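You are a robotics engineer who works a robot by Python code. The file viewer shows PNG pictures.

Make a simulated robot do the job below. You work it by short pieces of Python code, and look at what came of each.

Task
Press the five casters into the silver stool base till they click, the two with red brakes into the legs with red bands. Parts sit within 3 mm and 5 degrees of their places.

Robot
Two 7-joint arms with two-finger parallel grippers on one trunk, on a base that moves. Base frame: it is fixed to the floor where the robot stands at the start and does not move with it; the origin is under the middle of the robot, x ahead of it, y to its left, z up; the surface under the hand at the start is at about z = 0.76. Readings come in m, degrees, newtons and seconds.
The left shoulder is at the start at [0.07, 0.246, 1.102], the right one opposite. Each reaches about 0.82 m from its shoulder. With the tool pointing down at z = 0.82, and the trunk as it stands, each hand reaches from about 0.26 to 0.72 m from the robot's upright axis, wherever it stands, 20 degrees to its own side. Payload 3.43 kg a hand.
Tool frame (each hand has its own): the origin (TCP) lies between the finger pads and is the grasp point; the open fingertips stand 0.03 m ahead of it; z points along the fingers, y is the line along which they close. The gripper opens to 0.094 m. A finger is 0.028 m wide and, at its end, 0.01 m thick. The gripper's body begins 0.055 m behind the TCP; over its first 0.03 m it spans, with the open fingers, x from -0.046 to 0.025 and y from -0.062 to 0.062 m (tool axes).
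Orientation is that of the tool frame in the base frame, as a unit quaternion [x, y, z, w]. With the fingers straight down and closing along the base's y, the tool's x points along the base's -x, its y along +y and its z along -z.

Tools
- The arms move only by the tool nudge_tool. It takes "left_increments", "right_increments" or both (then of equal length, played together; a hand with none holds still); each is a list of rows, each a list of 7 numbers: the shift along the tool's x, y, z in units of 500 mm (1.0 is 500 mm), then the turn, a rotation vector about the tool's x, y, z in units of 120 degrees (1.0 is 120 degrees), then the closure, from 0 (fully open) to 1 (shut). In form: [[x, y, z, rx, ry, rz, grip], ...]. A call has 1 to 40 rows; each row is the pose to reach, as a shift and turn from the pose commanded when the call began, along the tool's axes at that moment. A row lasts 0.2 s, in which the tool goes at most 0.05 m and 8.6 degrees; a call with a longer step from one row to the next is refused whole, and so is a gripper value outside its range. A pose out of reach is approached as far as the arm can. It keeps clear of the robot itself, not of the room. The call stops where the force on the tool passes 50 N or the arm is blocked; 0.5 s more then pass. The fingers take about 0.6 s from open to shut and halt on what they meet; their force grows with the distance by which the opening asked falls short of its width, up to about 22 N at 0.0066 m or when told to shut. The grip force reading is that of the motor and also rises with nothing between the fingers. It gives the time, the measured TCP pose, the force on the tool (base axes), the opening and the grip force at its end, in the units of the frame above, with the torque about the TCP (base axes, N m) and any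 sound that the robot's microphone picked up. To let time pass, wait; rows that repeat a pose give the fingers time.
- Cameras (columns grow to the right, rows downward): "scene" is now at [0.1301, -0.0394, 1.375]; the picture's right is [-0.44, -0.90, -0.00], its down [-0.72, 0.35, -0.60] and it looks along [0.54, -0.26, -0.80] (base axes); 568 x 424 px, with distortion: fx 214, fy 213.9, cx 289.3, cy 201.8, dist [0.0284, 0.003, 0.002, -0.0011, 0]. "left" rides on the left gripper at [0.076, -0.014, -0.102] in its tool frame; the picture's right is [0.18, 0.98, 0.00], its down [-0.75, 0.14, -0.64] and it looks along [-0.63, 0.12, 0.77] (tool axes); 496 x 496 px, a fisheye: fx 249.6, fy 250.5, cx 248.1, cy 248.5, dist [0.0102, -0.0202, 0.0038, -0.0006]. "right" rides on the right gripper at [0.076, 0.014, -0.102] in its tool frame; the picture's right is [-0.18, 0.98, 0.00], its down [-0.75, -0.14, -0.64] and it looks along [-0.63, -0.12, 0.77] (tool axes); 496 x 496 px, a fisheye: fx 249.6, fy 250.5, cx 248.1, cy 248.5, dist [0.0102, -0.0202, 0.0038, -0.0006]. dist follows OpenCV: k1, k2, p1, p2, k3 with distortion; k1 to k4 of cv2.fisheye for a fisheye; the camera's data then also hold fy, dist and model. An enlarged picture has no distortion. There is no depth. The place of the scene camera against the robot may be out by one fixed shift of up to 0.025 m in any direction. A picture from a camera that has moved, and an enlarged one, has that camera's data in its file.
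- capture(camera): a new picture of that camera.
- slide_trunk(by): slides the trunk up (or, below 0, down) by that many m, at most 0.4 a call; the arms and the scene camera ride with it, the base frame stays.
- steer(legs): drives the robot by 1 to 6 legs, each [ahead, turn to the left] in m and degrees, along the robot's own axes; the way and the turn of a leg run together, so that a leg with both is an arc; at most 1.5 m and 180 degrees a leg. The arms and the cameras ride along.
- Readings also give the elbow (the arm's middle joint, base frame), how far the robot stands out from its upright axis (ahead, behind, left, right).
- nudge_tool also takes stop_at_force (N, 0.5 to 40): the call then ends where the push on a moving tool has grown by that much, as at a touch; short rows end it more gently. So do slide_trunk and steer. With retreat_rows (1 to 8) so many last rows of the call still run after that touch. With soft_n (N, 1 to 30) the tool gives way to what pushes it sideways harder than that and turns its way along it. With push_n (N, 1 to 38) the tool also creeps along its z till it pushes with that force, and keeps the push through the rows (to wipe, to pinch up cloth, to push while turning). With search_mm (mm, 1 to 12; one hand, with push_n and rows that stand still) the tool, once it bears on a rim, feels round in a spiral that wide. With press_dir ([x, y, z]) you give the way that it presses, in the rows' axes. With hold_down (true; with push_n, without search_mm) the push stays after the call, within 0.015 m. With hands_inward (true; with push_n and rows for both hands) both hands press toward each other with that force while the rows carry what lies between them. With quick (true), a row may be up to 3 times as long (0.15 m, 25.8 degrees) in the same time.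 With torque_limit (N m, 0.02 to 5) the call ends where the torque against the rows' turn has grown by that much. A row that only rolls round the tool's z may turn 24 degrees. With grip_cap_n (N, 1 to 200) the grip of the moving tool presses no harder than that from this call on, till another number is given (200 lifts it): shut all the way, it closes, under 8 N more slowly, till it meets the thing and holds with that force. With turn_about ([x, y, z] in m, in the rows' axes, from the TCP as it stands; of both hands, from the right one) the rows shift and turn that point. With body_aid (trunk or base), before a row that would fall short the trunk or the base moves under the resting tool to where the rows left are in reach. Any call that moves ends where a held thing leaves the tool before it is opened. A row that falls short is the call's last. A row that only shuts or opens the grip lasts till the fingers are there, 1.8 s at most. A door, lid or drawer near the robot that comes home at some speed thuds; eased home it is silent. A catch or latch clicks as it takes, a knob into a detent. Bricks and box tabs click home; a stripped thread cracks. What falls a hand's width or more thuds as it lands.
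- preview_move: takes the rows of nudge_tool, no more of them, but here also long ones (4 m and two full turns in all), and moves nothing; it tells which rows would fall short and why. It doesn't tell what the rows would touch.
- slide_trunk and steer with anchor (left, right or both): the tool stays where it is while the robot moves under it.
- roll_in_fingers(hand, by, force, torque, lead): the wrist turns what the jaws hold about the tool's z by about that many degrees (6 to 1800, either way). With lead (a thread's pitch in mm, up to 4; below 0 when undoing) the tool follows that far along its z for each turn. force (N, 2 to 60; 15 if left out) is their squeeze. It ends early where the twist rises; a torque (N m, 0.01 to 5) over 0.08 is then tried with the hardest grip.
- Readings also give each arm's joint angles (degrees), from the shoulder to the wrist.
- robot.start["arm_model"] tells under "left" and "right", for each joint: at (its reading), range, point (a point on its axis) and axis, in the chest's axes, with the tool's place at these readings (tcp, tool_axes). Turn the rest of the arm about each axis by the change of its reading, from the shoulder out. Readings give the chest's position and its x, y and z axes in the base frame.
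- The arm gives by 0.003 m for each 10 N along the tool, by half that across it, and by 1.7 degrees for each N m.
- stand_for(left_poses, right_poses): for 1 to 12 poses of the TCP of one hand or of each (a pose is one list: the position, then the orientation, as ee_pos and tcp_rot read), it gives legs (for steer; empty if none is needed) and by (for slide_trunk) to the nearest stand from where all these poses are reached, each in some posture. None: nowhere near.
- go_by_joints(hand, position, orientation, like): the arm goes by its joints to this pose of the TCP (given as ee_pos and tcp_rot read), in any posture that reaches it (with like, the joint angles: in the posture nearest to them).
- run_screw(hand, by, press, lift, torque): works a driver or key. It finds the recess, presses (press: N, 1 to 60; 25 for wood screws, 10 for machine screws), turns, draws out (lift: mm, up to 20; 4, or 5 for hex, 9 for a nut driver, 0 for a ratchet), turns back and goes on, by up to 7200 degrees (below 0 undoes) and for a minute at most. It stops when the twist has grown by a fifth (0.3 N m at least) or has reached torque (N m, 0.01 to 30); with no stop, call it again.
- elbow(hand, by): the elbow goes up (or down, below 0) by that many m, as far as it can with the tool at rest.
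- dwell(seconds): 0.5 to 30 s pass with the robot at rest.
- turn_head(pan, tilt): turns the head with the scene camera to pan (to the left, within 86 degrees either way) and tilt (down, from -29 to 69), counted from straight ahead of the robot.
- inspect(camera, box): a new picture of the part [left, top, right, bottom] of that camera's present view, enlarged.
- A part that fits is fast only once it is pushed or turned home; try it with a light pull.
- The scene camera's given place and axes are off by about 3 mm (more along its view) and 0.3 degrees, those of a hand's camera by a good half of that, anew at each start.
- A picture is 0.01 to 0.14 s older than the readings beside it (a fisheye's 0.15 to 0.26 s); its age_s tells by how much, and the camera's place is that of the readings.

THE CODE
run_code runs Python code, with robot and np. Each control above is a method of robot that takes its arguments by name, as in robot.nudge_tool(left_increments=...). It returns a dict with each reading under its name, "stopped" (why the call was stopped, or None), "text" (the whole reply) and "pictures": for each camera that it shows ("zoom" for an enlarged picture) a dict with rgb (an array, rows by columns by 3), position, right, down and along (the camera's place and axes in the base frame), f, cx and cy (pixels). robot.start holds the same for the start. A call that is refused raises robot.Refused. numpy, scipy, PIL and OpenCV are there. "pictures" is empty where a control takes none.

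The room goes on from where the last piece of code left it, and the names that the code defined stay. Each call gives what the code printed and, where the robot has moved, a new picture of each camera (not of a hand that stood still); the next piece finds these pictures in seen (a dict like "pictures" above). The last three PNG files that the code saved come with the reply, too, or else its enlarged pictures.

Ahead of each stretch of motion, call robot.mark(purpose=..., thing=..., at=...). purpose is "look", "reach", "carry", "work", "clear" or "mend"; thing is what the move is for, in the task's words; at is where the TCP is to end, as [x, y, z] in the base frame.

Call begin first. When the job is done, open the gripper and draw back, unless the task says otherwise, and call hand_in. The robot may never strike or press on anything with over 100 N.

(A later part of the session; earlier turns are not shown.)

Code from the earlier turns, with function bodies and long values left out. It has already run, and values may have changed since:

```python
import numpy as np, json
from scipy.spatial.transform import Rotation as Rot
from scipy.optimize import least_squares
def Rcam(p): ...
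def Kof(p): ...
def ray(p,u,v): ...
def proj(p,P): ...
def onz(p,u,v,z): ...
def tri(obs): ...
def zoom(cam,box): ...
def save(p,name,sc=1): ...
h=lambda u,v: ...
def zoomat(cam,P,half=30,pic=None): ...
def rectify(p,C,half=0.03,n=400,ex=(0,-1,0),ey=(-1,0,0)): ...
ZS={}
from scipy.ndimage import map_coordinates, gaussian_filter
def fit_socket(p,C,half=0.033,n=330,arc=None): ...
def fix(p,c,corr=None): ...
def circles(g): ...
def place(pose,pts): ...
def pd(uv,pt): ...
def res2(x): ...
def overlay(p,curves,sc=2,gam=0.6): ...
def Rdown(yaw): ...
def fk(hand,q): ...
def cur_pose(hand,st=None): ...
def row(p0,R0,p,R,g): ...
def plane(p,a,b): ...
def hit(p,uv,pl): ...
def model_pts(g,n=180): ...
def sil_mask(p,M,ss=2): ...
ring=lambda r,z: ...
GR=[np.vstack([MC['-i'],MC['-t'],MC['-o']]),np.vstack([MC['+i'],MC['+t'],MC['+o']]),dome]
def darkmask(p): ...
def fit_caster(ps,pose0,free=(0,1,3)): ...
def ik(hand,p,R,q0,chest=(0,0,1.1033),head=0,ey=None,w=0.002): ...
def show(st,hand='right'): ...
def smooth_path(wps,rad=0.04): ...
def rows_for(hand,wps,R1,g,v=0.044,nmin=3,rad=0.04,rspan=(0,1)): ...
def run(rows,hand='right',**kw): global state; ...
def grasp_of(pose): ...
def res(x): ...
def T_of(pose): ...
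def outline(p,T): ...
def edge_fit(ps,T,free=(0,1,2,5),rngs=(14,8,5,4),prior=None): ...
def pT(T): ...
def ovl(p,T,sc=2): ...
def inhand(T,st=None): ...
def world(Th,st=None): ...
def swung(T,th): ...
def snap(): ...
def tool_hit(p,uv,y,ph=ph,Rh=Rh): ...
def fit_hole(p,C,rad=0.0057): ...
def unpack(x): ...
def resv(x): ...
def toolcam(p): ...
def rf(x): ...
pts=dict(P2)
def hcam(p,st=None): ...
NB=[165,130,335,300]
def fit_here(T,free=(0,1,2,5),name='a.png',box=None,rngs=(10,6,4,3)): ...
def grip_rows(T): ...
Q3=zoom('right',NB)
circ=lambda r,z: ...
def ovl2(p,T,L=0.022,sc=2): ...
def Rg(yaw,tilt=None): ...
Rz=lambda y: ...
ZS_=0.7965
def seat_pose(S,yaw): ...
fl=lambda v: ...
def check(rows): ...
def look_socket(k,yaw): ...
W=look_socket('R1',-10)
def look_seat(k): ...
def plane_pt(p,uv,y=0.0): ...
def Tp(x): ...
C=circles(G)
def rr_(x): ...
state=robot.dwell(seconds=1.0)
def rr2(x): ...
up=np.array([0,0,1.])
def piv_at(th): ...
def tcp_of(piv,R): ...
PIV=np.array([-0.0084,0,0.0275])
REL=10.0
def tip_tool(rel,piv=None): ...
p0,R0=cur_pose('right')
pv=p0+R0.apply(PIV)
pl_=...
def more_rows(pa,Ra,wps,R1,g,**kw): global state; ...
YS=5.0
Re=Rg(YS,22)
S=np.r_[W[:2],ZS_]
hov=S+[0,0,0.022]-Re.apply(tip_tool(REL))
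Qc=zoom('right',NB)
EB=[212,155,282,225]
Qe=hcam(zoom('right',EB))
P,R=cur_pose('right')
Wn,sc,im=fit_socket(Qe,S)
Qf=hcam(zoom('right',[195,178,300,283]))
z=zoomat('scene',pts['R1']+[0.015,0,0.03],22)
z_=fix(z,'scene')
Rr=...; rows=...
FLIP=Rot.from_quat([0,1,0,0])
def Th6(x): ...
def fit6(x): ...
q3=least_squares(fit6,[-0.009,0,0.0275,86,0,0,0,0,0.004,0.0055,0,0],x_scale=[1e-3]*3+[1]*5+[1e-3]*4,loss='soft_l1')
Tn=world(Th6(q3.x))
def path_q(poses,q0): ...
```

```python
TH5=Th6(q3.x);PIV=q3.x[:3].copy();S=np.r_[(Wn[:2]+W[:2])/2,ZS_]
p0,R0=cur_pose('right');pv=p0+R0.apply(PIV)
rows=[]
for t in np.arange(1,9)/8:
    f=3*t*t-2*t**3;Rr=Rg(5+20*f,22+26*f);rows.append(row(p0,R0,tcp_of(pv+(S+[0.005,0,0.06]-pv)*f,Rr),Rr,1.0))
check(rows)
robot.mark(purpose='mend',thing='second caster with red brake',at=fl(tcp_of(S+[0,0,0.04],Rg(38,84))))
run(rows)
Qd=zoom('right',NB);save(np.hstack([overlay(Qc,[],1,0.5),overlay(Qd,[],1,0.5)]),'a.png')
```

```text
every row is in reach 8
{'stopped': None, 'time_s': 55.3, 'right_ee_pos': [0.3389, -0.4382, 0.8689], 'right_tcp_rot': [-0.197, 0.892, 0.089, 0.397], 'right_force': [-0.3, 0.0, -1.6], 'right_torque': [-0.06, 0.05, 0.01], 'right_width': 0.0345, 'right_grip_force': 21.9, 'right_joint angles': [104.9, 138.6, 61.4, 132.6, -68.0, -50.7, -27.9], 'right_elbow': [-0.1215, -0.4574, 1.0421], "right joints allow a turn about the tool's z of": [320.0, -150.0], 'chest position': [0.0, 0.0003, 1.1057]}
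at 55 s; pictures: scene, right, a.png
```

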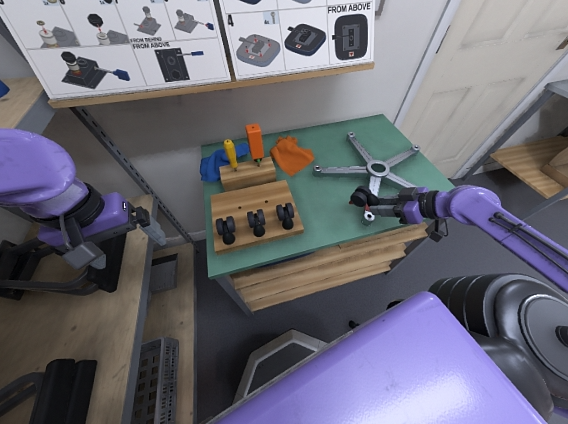

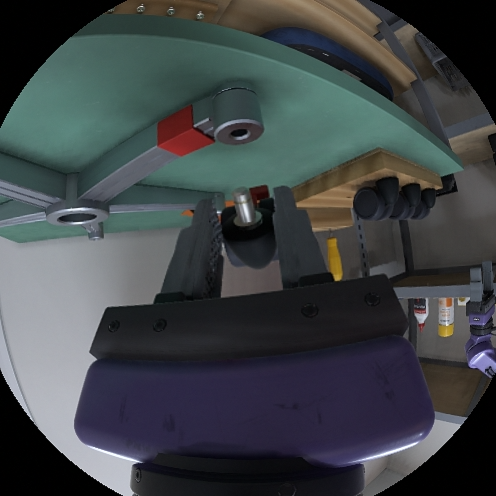

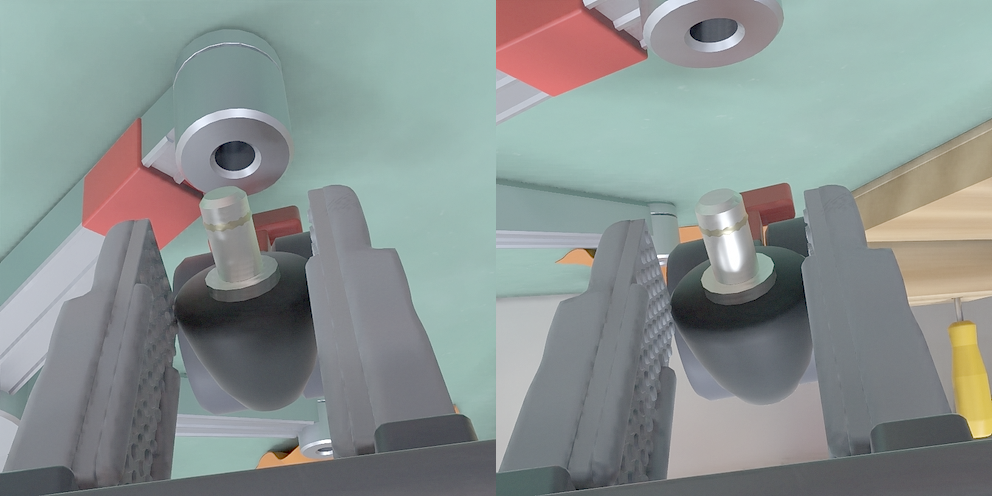

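```python
YS=22.0;exx=Rz(YS).apply([1,0,0]);Qh=S-0.005*exx
p0,R0=cur_pose('right')
Ra=Rg(YS,46);pa=tcp_of(piv_at(45),Ra)
rows=rows_for('right',[pa+[0,0,0.017],pa+[0,0,0.001]],Ra,1.0,v=0.014,rad=0.012)
for i,th in enumerate(np.linspace(45,-12,14)[1:]):
    Rr=Rg(YS,46-12*(i+1)/13);rows.append(row(p0,R0,tcp_of(piv_at(th),Rr),Rr,1.0))
check(rows)
robot.mark(purpose='mend',thing='second caster with red brake',at=fl(tcp_of(piv_at(-12),Rr)))
run(rows,stop_at_force=6);print(tcp_of(piv_at(-12),Rr))
snap();Qd2=zoom('right',NB)
save(np.hstack([overlay(Q3,[],1,0.5),overlay(Qd2,[],1,0.5)]),'a.png')
z=zoomat('scene',Qh-0.04*exx,22);save(overlay(z,[]),'b.png')
```

```text
every row is in reach 23
{'stopped': None, 'time_s': 62.3, 'right_ee_pos': [0.2623, -0.4613, 0.7884], 'right_tcp_rot': [-0.182, 0.939, 0.055, 0.287], 'right_force': [0.0, -0.8, -0.7], 'right_torque': [0.02, -0.01, -0.04], 'right_width': 0.0345, 'right_grip_force': 21.6, 'right_joint angles': [62.8, 130.4, 70.7, 131.0, -65.2, -21.8, -42.7], 'right_elbow': [-0.0825, -0.4831, 1.1699], "right joints allow a turn about the tool's z of": [340.0, -140.0], 'chest position': [-0.0013, -0.0009, 1.1052]}
[ 0.2642 -0.4636  0.7887]
at 62 s; pictures: scene, right, a.png, b.png
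```

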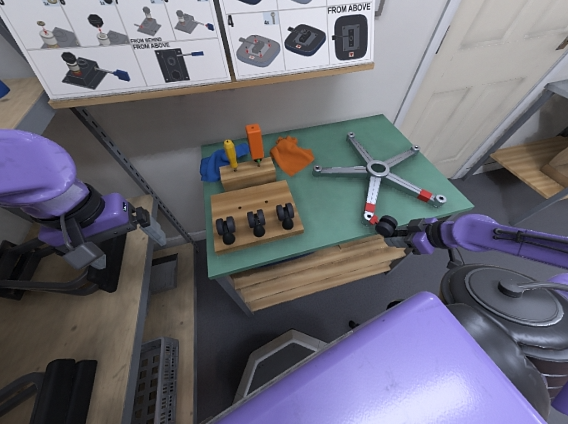

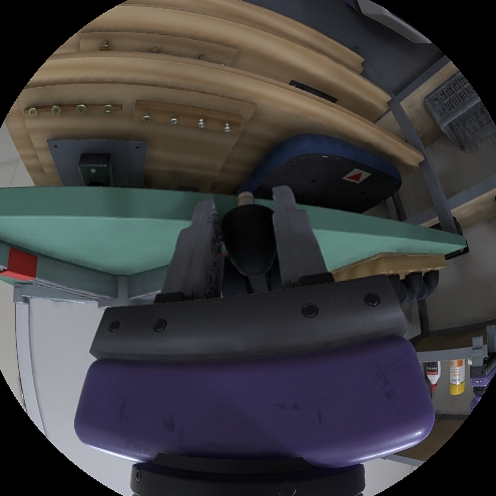

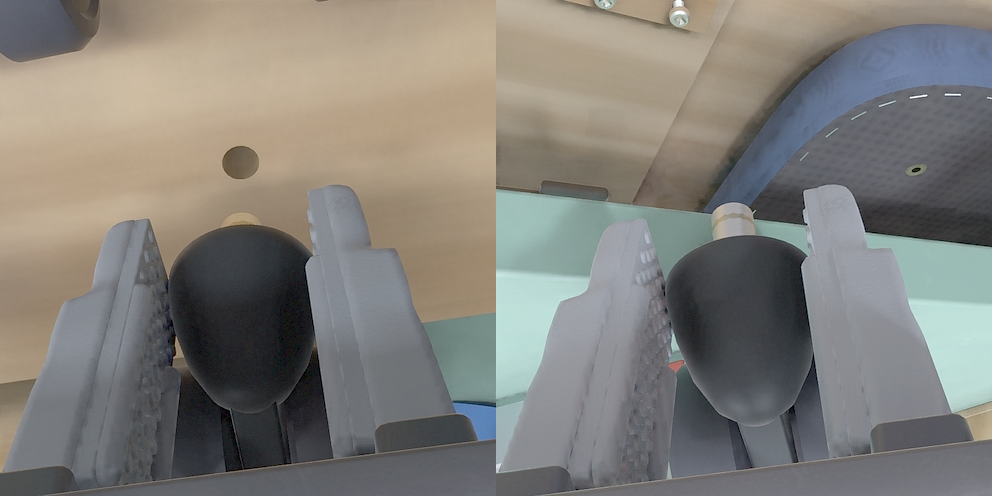

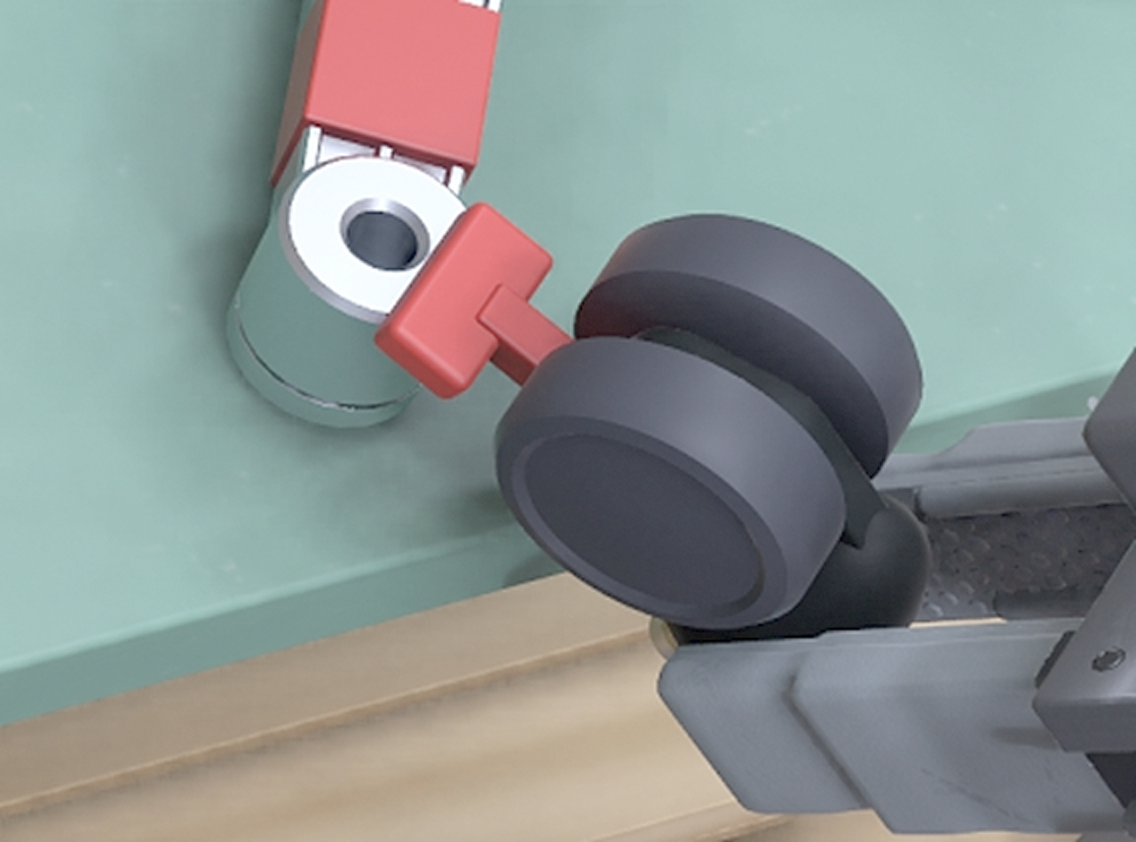

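```python
p0,R0=cur_pose('right')
robot.mark(purpose='carry',thing='second caster with red brake',at=fl(tcp_of(S+[0,0,0.005],Rg(YS,19))))
rows=rows_for('right',[p0+[0,0,0.010]],R0,1.0,v=0.003);rows+=[rows[-1]]
run(rows)
snap();Qd3=zoom('right',NB)
save(np.hstack([overlay(Qd2,[],1,0.5),overlay(Qd3,[],1,0.5)]),'a.png')
z=zoomat('scene',Qh-0.04*exx,22);save(overlay(z,[]),'b.png')
```

```text
{'stopped': None, 'time_s': 63.9, 'right_ee_pos': [0.2628, -0.4641, 0.7983], 'right_tcp_rot': [-0.183, 0.939, 0.054, 0.286], 'right_force': [-0.3, 0.1, -0.5], 'right_torque': [-0.02, 0.04, 0.0], 'right_width': 0.0345, 'right_grip_force': 21.9, 'right_joint angles': [62.7, 132.0, 72.5, 131.9, -63.9, -23.8, -42.2], 'right_elbow': [-0.0853, -0.479, 1.1787], "right joints allow a turn about the tool's z of": [330.0, -140.0], 'chest position': [-0.0013, -0.001, 1.1052]}
at 64 s; pictures: scene, right, a.png, b.png
```

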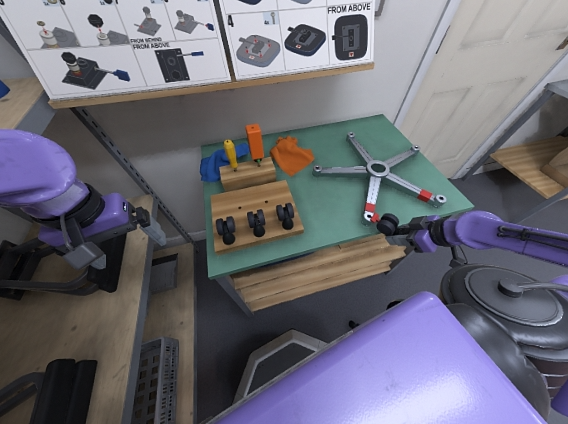

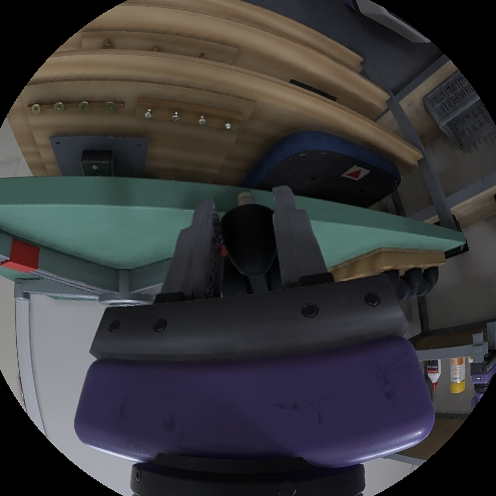

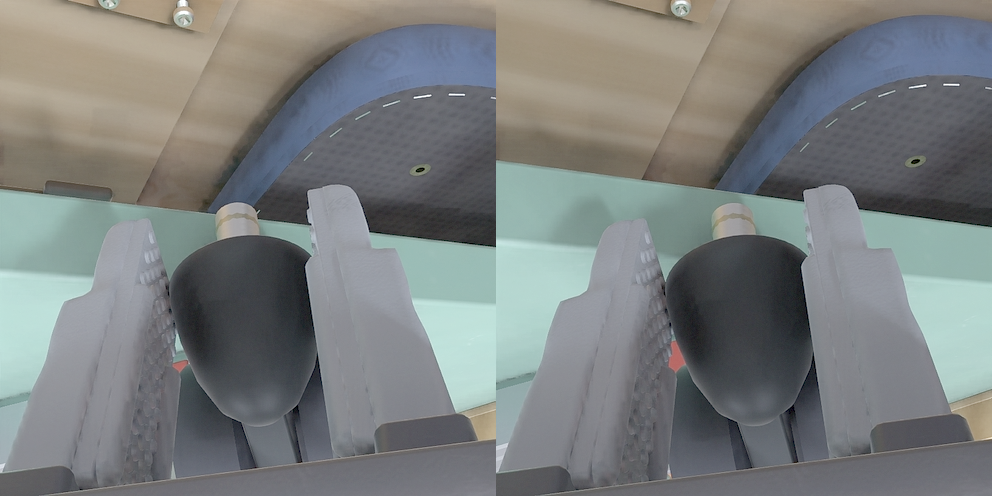

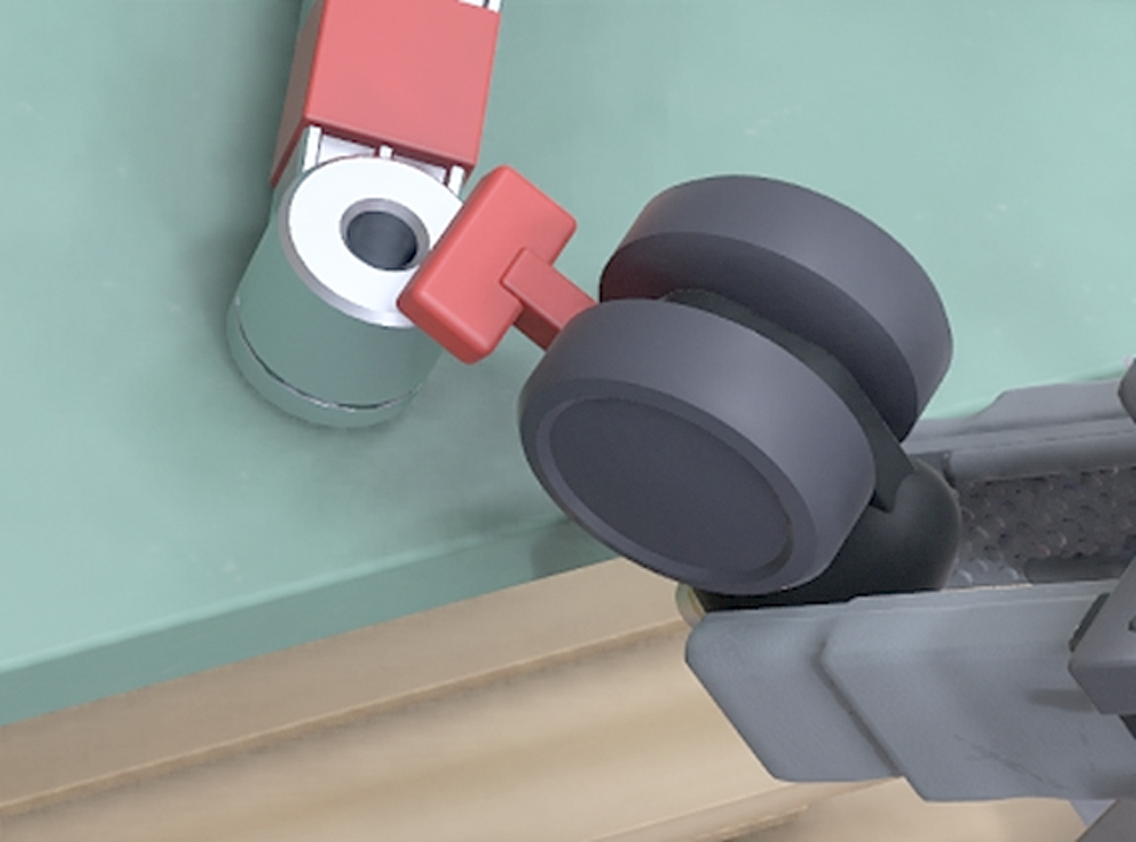

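```python
p0,R0=cur_pose('right');Re=Rg(YS,34)
hov=S+[0,0,0.012]-Re.apply(tip_tool(19))
rows=rows_for('right',[np.r_[p0[:2],hov[2]+0.004],hov],Re,1.0,v=0.012,rad=0.025);check(rows)
run(rows)
snap();Qd4=zoom('right',NB)
save(np.hstack([overlay(Qd2,[],1,0.5),overlay(Qd4,[],1,0.5)]),'a.png')
Qe=hcam(zoom('right',[212,155,282,225]));save(overlay(Qe,[],2,0.7),'b.png')
z=zoomat('scene',S+0.01*exx+[0,0,0.035],22);save(overlay(z,[]),'c.png');z_=fix(z,'scene')
```

```text
every row is in reach 15
{'stopped': None, 'time_s': 67.1, 'right_ee_pos': [0.3314, -0.4364, 0.8517], 'right_tcp_rot': [-0.181, 0.939, 0.056, 0.288], 'right_force': [0.6, 0.3, -0.9], 'right_torque': [-0.03, 0.06, 0.02], 'right_width': 0.0345, 'right_grip_force': 22.2, 'right_joint angles': [52.8, 126.6, 94.0, 134.9, -69.5, -27.2, -18.4], 'right_elbow': [-0.0477, -0.4963, 1.1973], "right joints allow a turn about the tool's z of": [320.0, -160.0], 'chest position': [-0.0012, -0.001, 1.1052]}
at 67 s; pictures: scene, right, a.png, b.png, c.png
```

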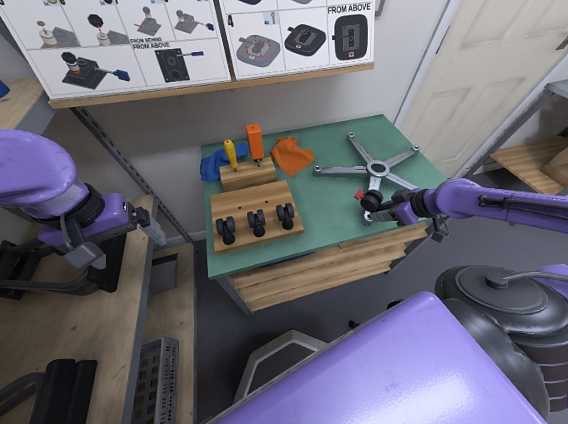

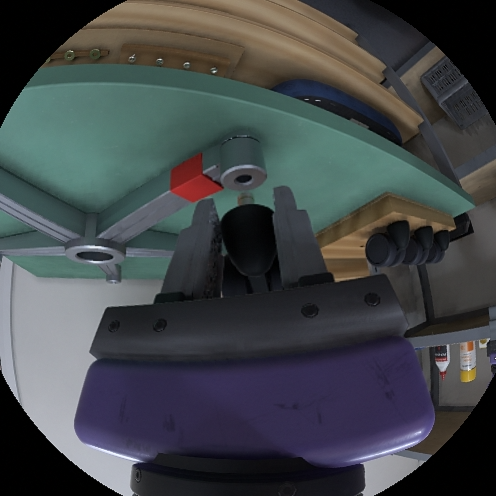

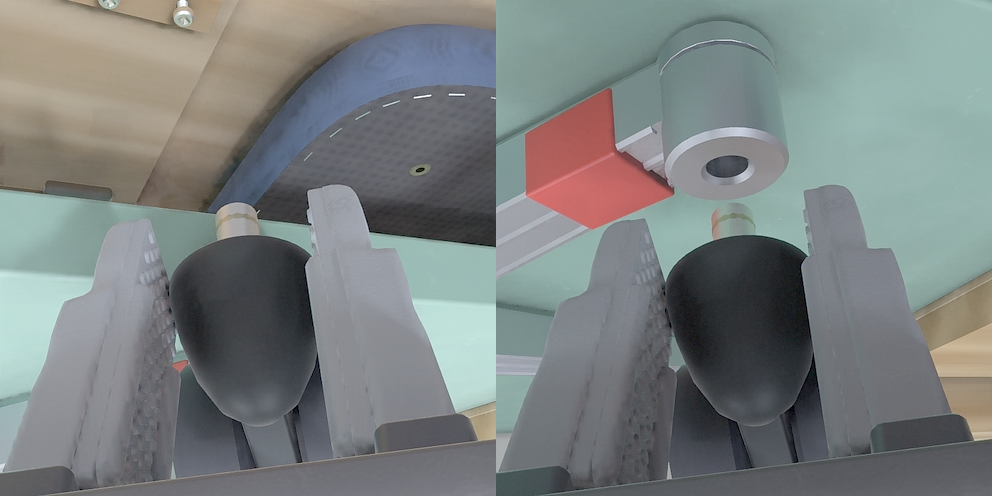

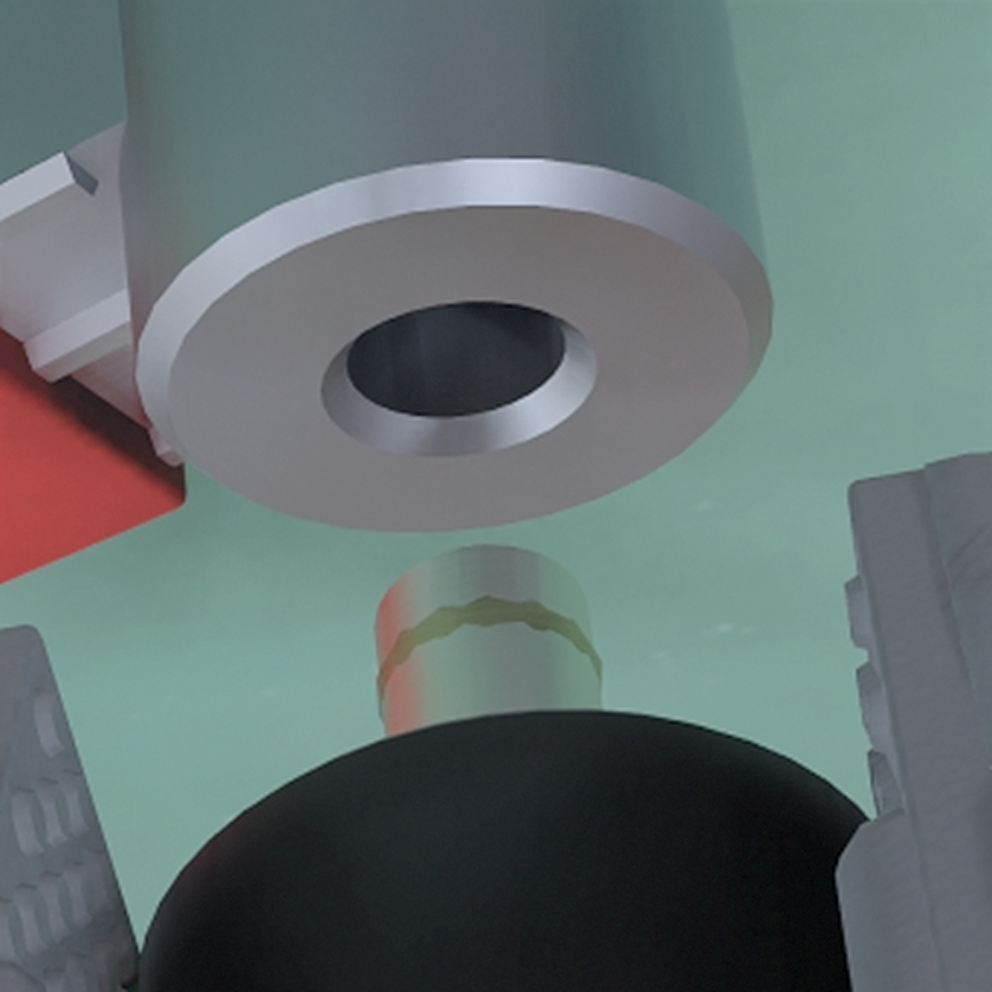

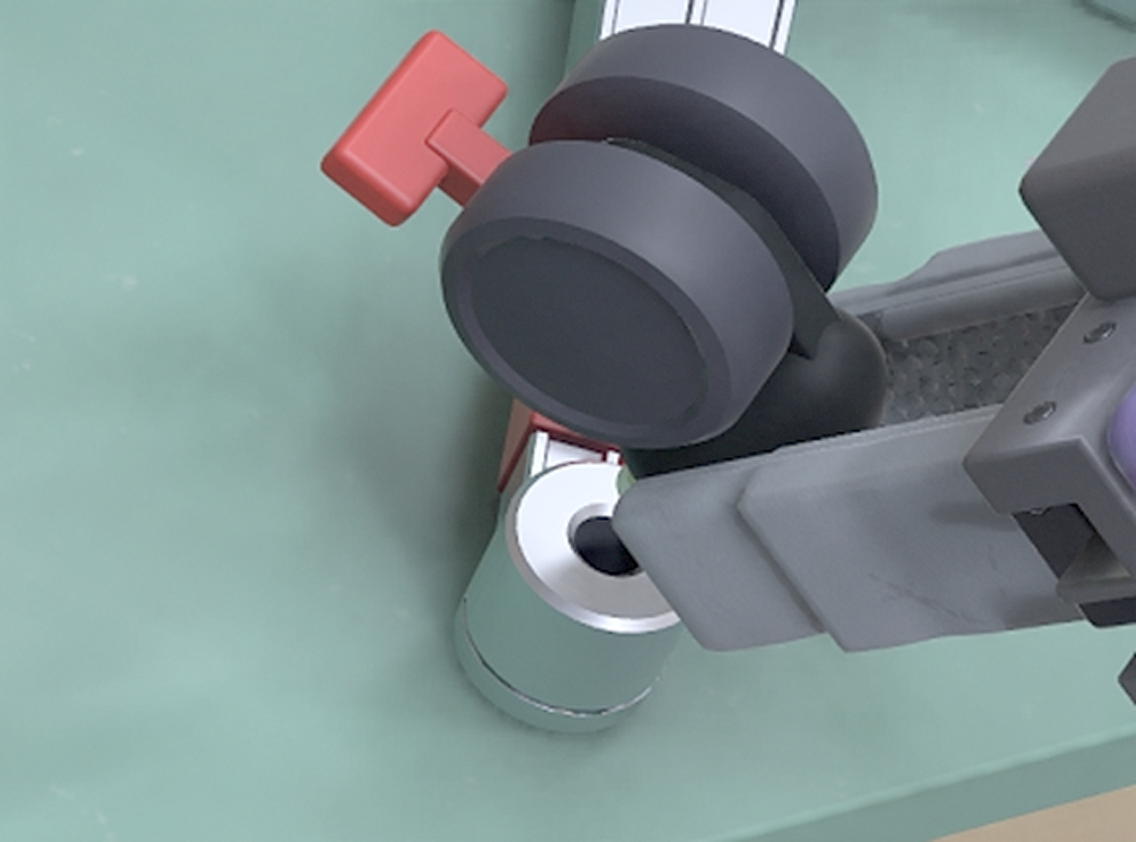

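```python
P,R=cur_pose('right')
def fit7(x):
    T=world(Th6(x));w=lambda c:T[1].apply(c)+T[0];r=[];Sx=x[8:11]
    for cc,L in ((circ(0.0054,-0.0185),[(375,630),(388,592),(425,561),(487,545),(545,556),(582,587),(591,615)]),
                 (circ(0.0178,0.0037),[(250,790),(385,736),(490,715),(600,711),(720,732),(830,785)])):
        r+=[pd(proj(Qe,w(cc)),np.array(h(*q))) for q in L]
    for cc,L in ((circ(0.0155,0),[(168,395),(210,315),(320,243),(410,215),(500,205),(600,217),(700,265),(748,345),(700,432),(570,505),(410,531),(260,507)]),(circ(0.0072,0),[(322,390),(360,437),(440,456),(540,430),(597,362),(560,320),(480,301),(390,320)])):
        r+=[pd(proj(Qe,cc+Sx),np.array(h(*q))) for q in L]
    for cc,L in ((circ(0.0155,0),[(516,530),(535,480),(590,462),(560,600),(630,619)]),(circ(0.0072,0),[(569,535),(600,503),(610,576)])):
        r+=[pd(proj(z_,cc+Sx)+x[6:8],np.array(h(*q))) for q in L]
    for c,L in (('+o',[(445,275),(475,228),(540,217),(640,255),(710,325),(730,385),(700,432),(600,438),(490,372)]),('+i',[(580,141),(670,165),(750,230),(792,310)]),('-i',[(533,130),(610,77),(710,102),(800,175),(838,250)]),('-t',[(680,24),(780,52),(860,135)])):
        r+=[0.7*pd(proj(z_,w(C[c]+[x[11],0,x[12]]))+x[6:8],np.array(h(*q))) for q in L]
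    r+=[pd(proj(z_,w(circ(0.0054,-0.0185)))+x[6:8],np.array(h(617,484)))]
    r+=[(x[11]+0.0007)/5e-4,x[12]/1e-3,x[1]/2e-4,(x[2]-0.0285)/1e-3]
    return np.array(r)
q4=least_squares(fit7,np.r_[-0.009,0,0.0285,19,0,0,0,0,S,0,0],x_scale=[1e-3]*3+[1]*5+[1e-3]*5,loss='soft_l1');print(q4.x,np.abs(q4.fun).round(1))
TH5=Th6(q4.x);Tn=world(TH5);Sx=q4.x[8:11]
tip=Tn[1].apply([0,0,-0.02])+Tn[0];print('tip-socket',Rz(-YS).apply(tip-Sx),'axis',Rz(-YS).apply(Tn[1].apply([0,0,1])),Sx-S)
```

```text
[-0.0093 -0.0001  0.0293 18.9846 -1.5891  2.6236 13.0975  5.2079  0.3617
 -0.4251  0.7948 -0.0001  0.    ] [1.9 0.5 0.1 0.2 0.4 0.3 1.7 5.4 0.2 0.7 0.6 0.2 1.9 0.  3.1 2.2 0.8 0.1
 0.6 2.2 0.3 1.6 1.4 0.6 1.5 1.2 0.6 0.6 0.7 2.3 0.7 1.4 0.4 0.4 0.3 0.3
 1.4 0.2 1.6 0.3 0.4 0.2 0.2 0.5 0.5 0.5 1.2 0.2 0.2 0.  1.  0.7 1.7 0.3
 0.1 0.7 1.  2.1 0.1 0.6 2.2 0.3 0.3 1.3 0.  0.7 0.8]
tip-socket [-0.0017  0.      0.0139] axis [-0.2608  0.0276  0.965 ] [ 0.0045  0.0008 -0.0017]
at 67 s; pictures: none, as the robot has not moved
```

```python
print('scene socket',fit_socket(z_,S)[:2],fit_socket(fix(ZS['R1','scene'],'scene'),S)[:2])
p0,R0=cur_pose('right');d=Sx+[0,0,0.002]-tip
rows=rows_for('right',[p0+d*[1,1,0.5],p0+d],R0,1.0,v=0.004,rad=0.003);rows+=[rows[-1]]
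run(rows,stop_at_force=3)
def look_entry():
    snap()
    Qe=hcam(zoom('right',[212,155,282,225]));save(overlay(Qe,[],2,0.7),'a.png')
    z=zoomat('scene',S+0.01*exx+[0,0,0.025],22);save(overlay(z,[]),'b.png');return Qe,fix(z,'scene')
Qe,z_=look_entry();print(cur_pose('right')[0]-p0,d)
```

```text
scene socket (array([ 0.3574, -0.4268,  0.7965]), np.float64(0.9957837042491313)) (array([ 0.3574, -0.4268,  0.7965]), np.float64(1.002072721958959))
{'stopped': None, 'time_s': 68.5, 'right_ee_pos': [0.3307, -0.4368, 0.8406], 'right_tcp_rot': [-0.181, 0.939, 0.056, 0.288], 'right_force': [0.6, 0.1, -1.1], 'right_torque': [-0.02, 0.05, 0.03], 'right_width': 0.0345, 'right_grip_force': 21.5, 'right_joint angles': [51.8, 124.8, 92.9, 134.1, -72.4, -25.1, -17.5], 'right_elbow': [-0.0418, -0.5012, 1.1953], "right joints allow a turn about the tool's z of": [320.0, -160.0], 'chest position': [-0.0012, -0.001, 1.1052]}
[-0.0007 -0.0004 -0.0111] [ 0.0016  0.0006 -0.0119]
at 69 s; pictures: scene, right, a.png, b.png
```

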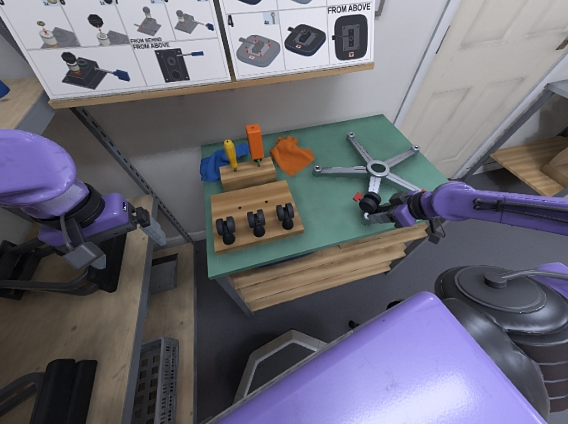

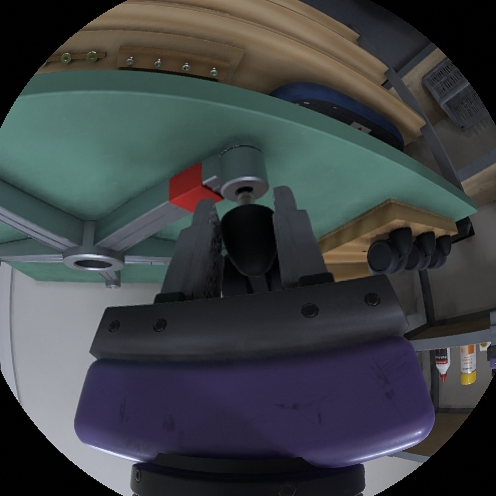

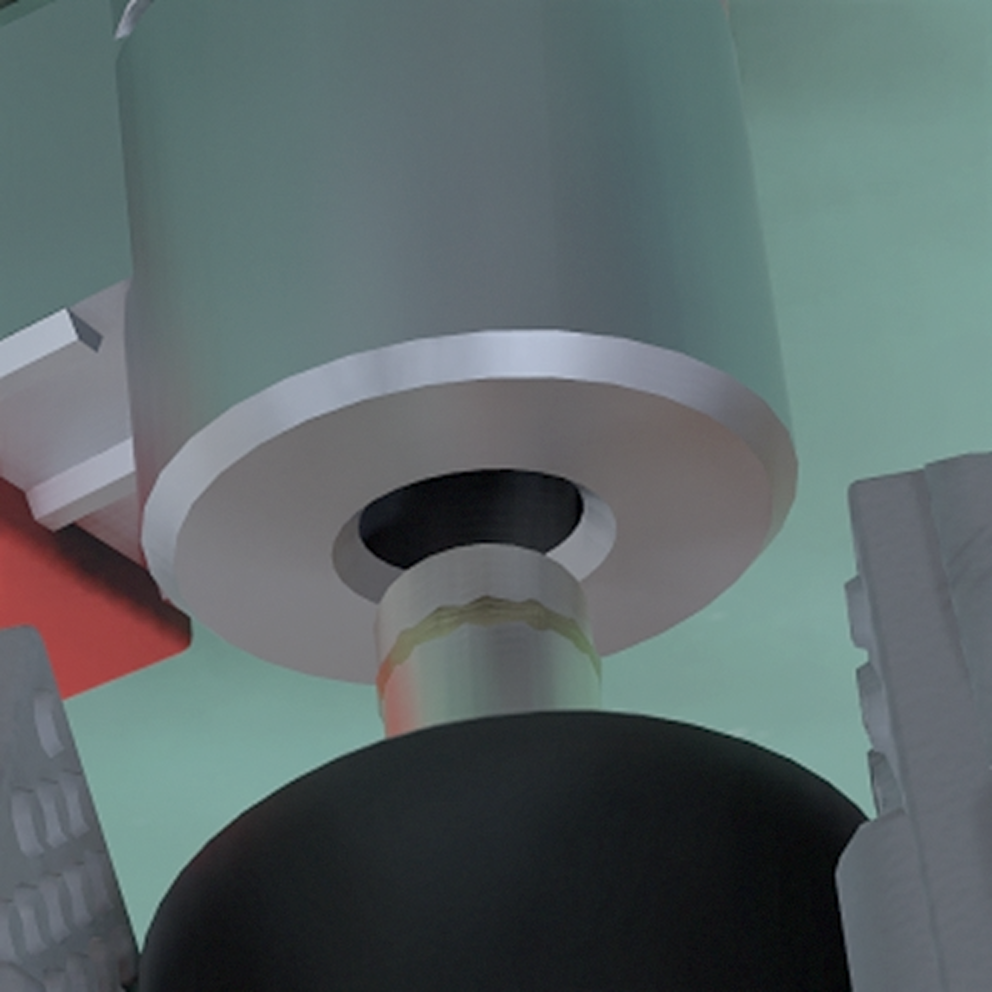

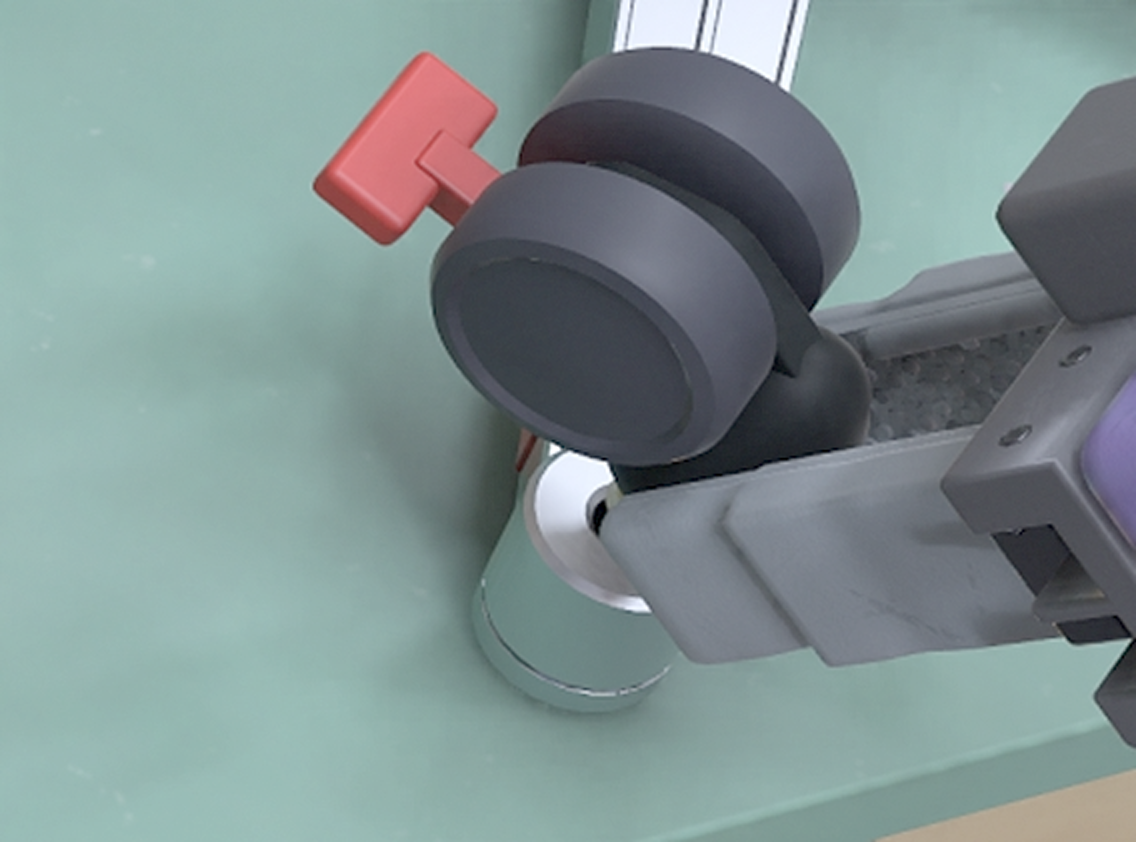

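```python
def sock_fit(p,S0,rngs=(12,6,3,2),T=None,free=(0,1,2)):
    im=gaussian_filter(np.asarray(p['rgb'],float),(0.8,0.8,0));Sx=np.array(S0,float)
    M0=np.vstack([circ(0.0155,0)[:-1:4],circ(0.0072,0)[:-1:8]]);M1=np.vstack([circ(0.0155,0)[1::4],circ(0.0072,0)[1::8]])
    for rg in rngs:
        U=proj(p,M0+Sx);E=proj(p,M1+Sx)-U;N=np.c_[E[:,1],-E[:,0]];N/=np.linalg.norm(N,axis=1)[:,None]
        s=np.arange(-rg-1,rg+1.01,0.25);Q=U[:,None]+s[None,:,None]*N[:,None]
        pr=np.stack([map_coordinates(im[...,c],[Q[...,1],Q[...,0]],order=1,mode='nearest') for c in range(3)],-1)
        gm=np.linalg.norm(pr[:,8:]-pr[:,:-8],axis=-1);j=gm.argmax(1);ok=gm.max(1)>9
        if T is not None:
            m=sil_mask(p,[T[1].apply(g)+T[0] for g in GR+[np.vstack([ring(0.0062,-0.0195),ring(0.0062,0)])]])
            ok&=map_coordinates(m,[U[:,1],U[:,0]],order=0)==0
        Ed=(U+s[j+4][:,None]*N)[ok]
        def f(x):
            q=Sx.copy();q[list(free)]=x;return ((proj(p,M0[ok]+q)-Ed)*N[ok]).sum(1)
        r=least_squares(f,Sx[list(free)],x_scale=1e-3,loss='cauchy',f_scale=max(0.7,rg/4));Sx[list(free)]=r.x
    return Sx,np.median(np.abs(r.fun)),ok.sum()
Tn=world(TH5);tip=Tn[1].apply([0,0,-0.02])+Tn[0]
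Sy,e,n=sock_fit(Qe,Sx,T=Tn);print(Sy,e,n,'tip-socket',Rz(-YS).apply(tip-Sy))
Ss,e,n=sock_fit(z_,[0.3574,-0.4268,0.7965],(3,2),T=Tn,free=(0,1));print(Ss,e,n)
def fs_(x):
    r=[]
    for c,L in (('+o',[(436,298),(465,250),(530,239),(630,278),(695,345),(714,402),(686,450),(590,455),(480,390)]),('-t',[(665,47),(765,75),(843,155)])):
        r+=[pd(proj(z_,Tn[1].apply(C[c])+Tn[0]+Rz(YS).apply([x[0],0,x[1]])+Ss-Sy),np.array(h(*q))) for q in L]
    return r
qq=least_squares(fs_,[0,0],x_scale=1e-3);print('scene says add',qq.x,np.abs(qq.fun).round(1))
```

```text
[ 0.3584 -0.4264  0.795 ] 0.4579451882884137 188 tip-socket [ 0.001  -0.0001  0.0026]
[ 0.3574 -0.4268  0.7965] 0.1935196333337193 100
scene says add [-0.0009 -0.0006] [0.  0.8 0.2 0.1 0.4 0.  0.4 0.1 0.7 0.2 2.  0.6]
at 69 s; pictures: none, as the robot has not moved
```

```python
p0,R0=cur_pose('right')
rows=[row(p0,R0,p0+[0,0,-0.0009*i],R0,1.0) for i in range(1,9)]
run(rows,stop_at_force=3)
Qe,z_=look_entry();print(cur_pose('right')[0]-p0)
Tn=world(TH5);tip=Tn[1].apply([0,0,-0.02])+Tn[0]
Sy,e,n=sock_fit(Qe,Sy,T=Tn);print(Sy,e,n,'tip-socket',Rz(-YS).apply(tip-Sy))
```

```text
{'stopped': None, 'time_s': 70.6, 'right_ee_pos': [0.3308, -0.4361, 0.8337], 'right_tcp_rot': [-0.182, 0.938, 0.056, 0.288], 'right_force': [0.6, 1.0, -1.7], 'right_torque': [0.0, -0.01, -0.02], 'right_width': 0.0345, 'right_grip_force': 21.8, 'right_joint angles': [51.4, 123.8, 92.0, 133.5, -74.1, -23.6, -17.3], 'right_elbow': [-0.0342, -0.5003, 1.1904], "right joints allow a turn about the tool's z of": [320.0, -160.0], 'chest position': [-0.0012, -0.001, 1.1052]}
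[ 0.0001  0.0007 -0.0069]
[ 0.3585 -0.4259  0.7954] 0.30756066875544424 138 tip-socket [ 0.0011  0.0001 -0.0047]
at 71 s; pictures: scene, right, a.png, b.png
```

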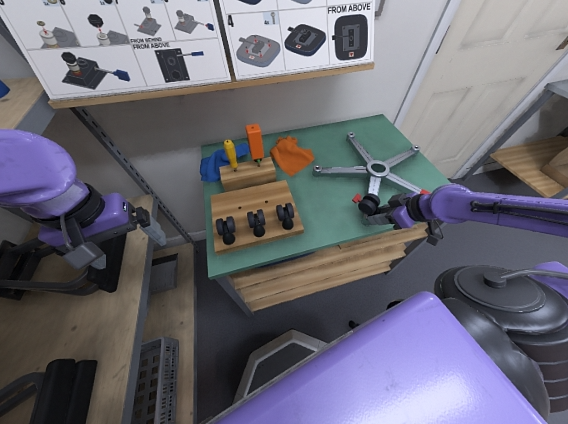

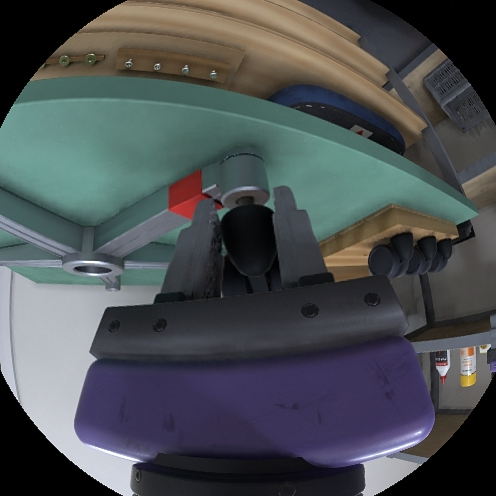

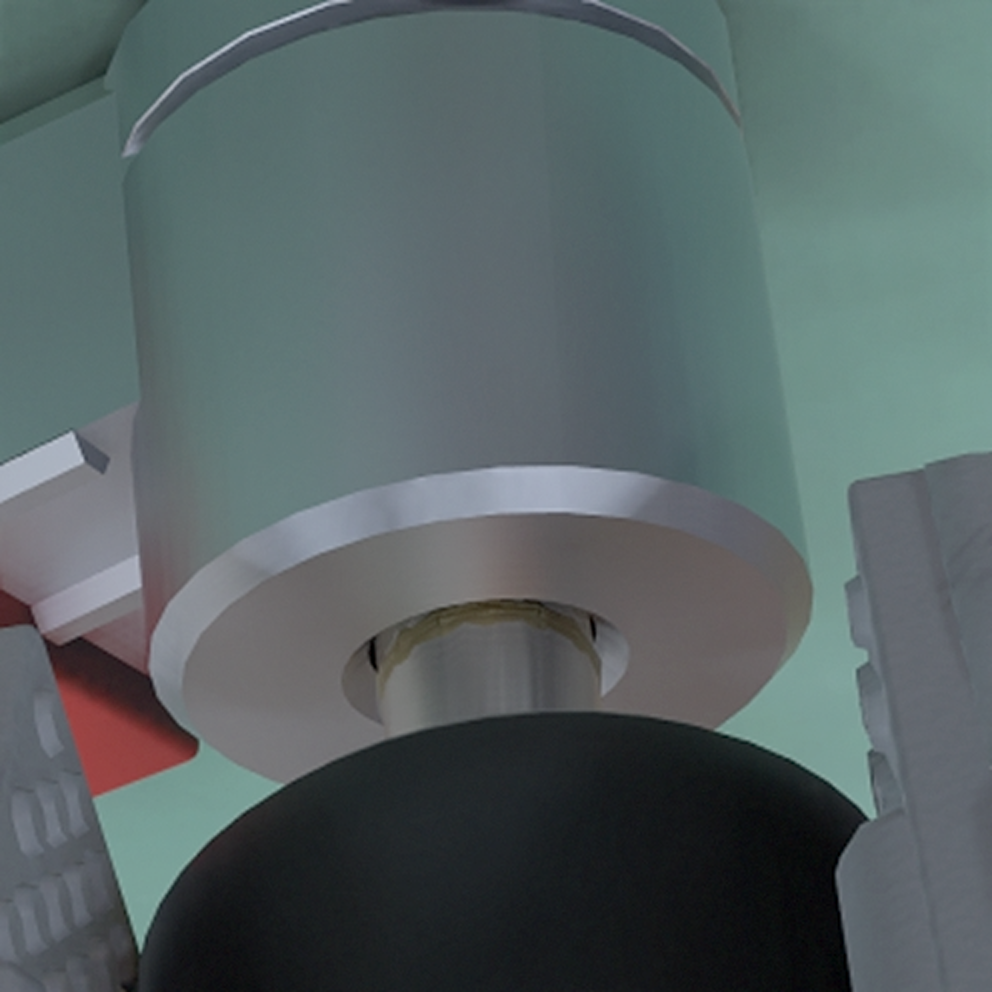

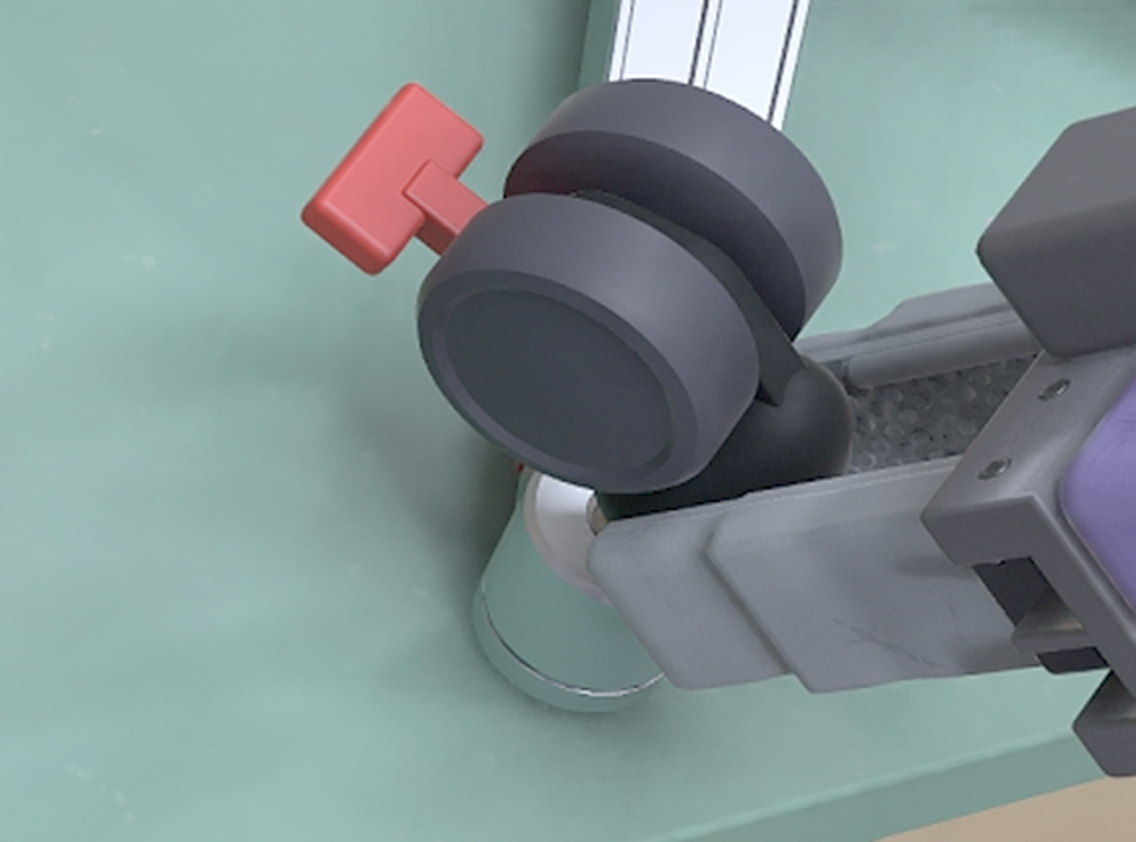

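```python
def upright_rows(Th,Sy,depth_end=0.020,n=6,step=0.0018):
    p0,R0=cur_pose('right');Tn=world(Th);ax=Tn[1].apply([0,0,1]);c=Tn[1].apply([0,0,-0.0175])+Tn[0]
    rv=np.cross(ax,up);rv*=np.arcsin(np.linalg.norm(rv))/np.linalg.norm(rv)
    d0=Sy[2]-(c[2]-0.0025);lat=np.r_[(Sy-c)[:2]*0.5,0];rows=[]
    for i in range(1,n+1):
        f=i/n;D=Rot.from_rotvec(rv*f);p=c+D.apply(p0-c)+lat*f-up*0.002*f*f;rows.append(row(p0,R0,p,D*R0,1.0))
    m=int(np.ceil((depth_end-d0-0.002)/step))
    for i in range(1,m+1): rows.append(row(p0,R0,p-up*(depth_end-d0-0.002)*i/m,D*R0,1.0))
    return rows,p-up*(depth_end-d0-0.002)
rows,pe=upright_rows(TH5,Sy);check(rows)
robot.mark(purpose='work',thing='second caster with red brake',at=fl(pe))
run(rows,stop_at_force=8);print(cur_pose('right')[0]-pe)
Qe,z_=look_entry()
Tn=world(TH5);tip=Tn[1].apply([0,0,-0.02])+Tn[0]
Sz,e,n=sock_fit(Qe,Sy,T=Tn);print(Sz,e,n,'tip-socket',Rz(-YS).apply(tip-Sz))
```

```text
every row is in reach 14
{'stopped': None, 'time_s': 73.7, 'right_ee_pos': [0.3411, -0.4338, 0.8266], 'right_tcp_rot': [-0.184, 0.969, 0.044, 0.16], 'right_force': [-0.2, -0.1, 0.5], 'right_torque': [0.08, -0.04, -0.02], 'right_width': 0.0345, 'right_grip_force': 22.4, 'right_joint angles': [43.3, 115.6, 106.8, 130.1, -76.5, -45.3, 5.7], 'right_elbow': [0.0081, -0.5186, 1.1847], "right joints allow a turn about the tool's z of": [280.0, -180.0], 'chest position': [-0.0015, -0.001, 1.1052]}
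[-0.0008 -0.0008  0.0017]
[ 0.3576 -0.4269  0.7954] 0.21902320012819132 56 tip-socket [ 0.0005  0.0002 -0.0183]
at 74 s; pictures: scene, right, a.png, b.png
```

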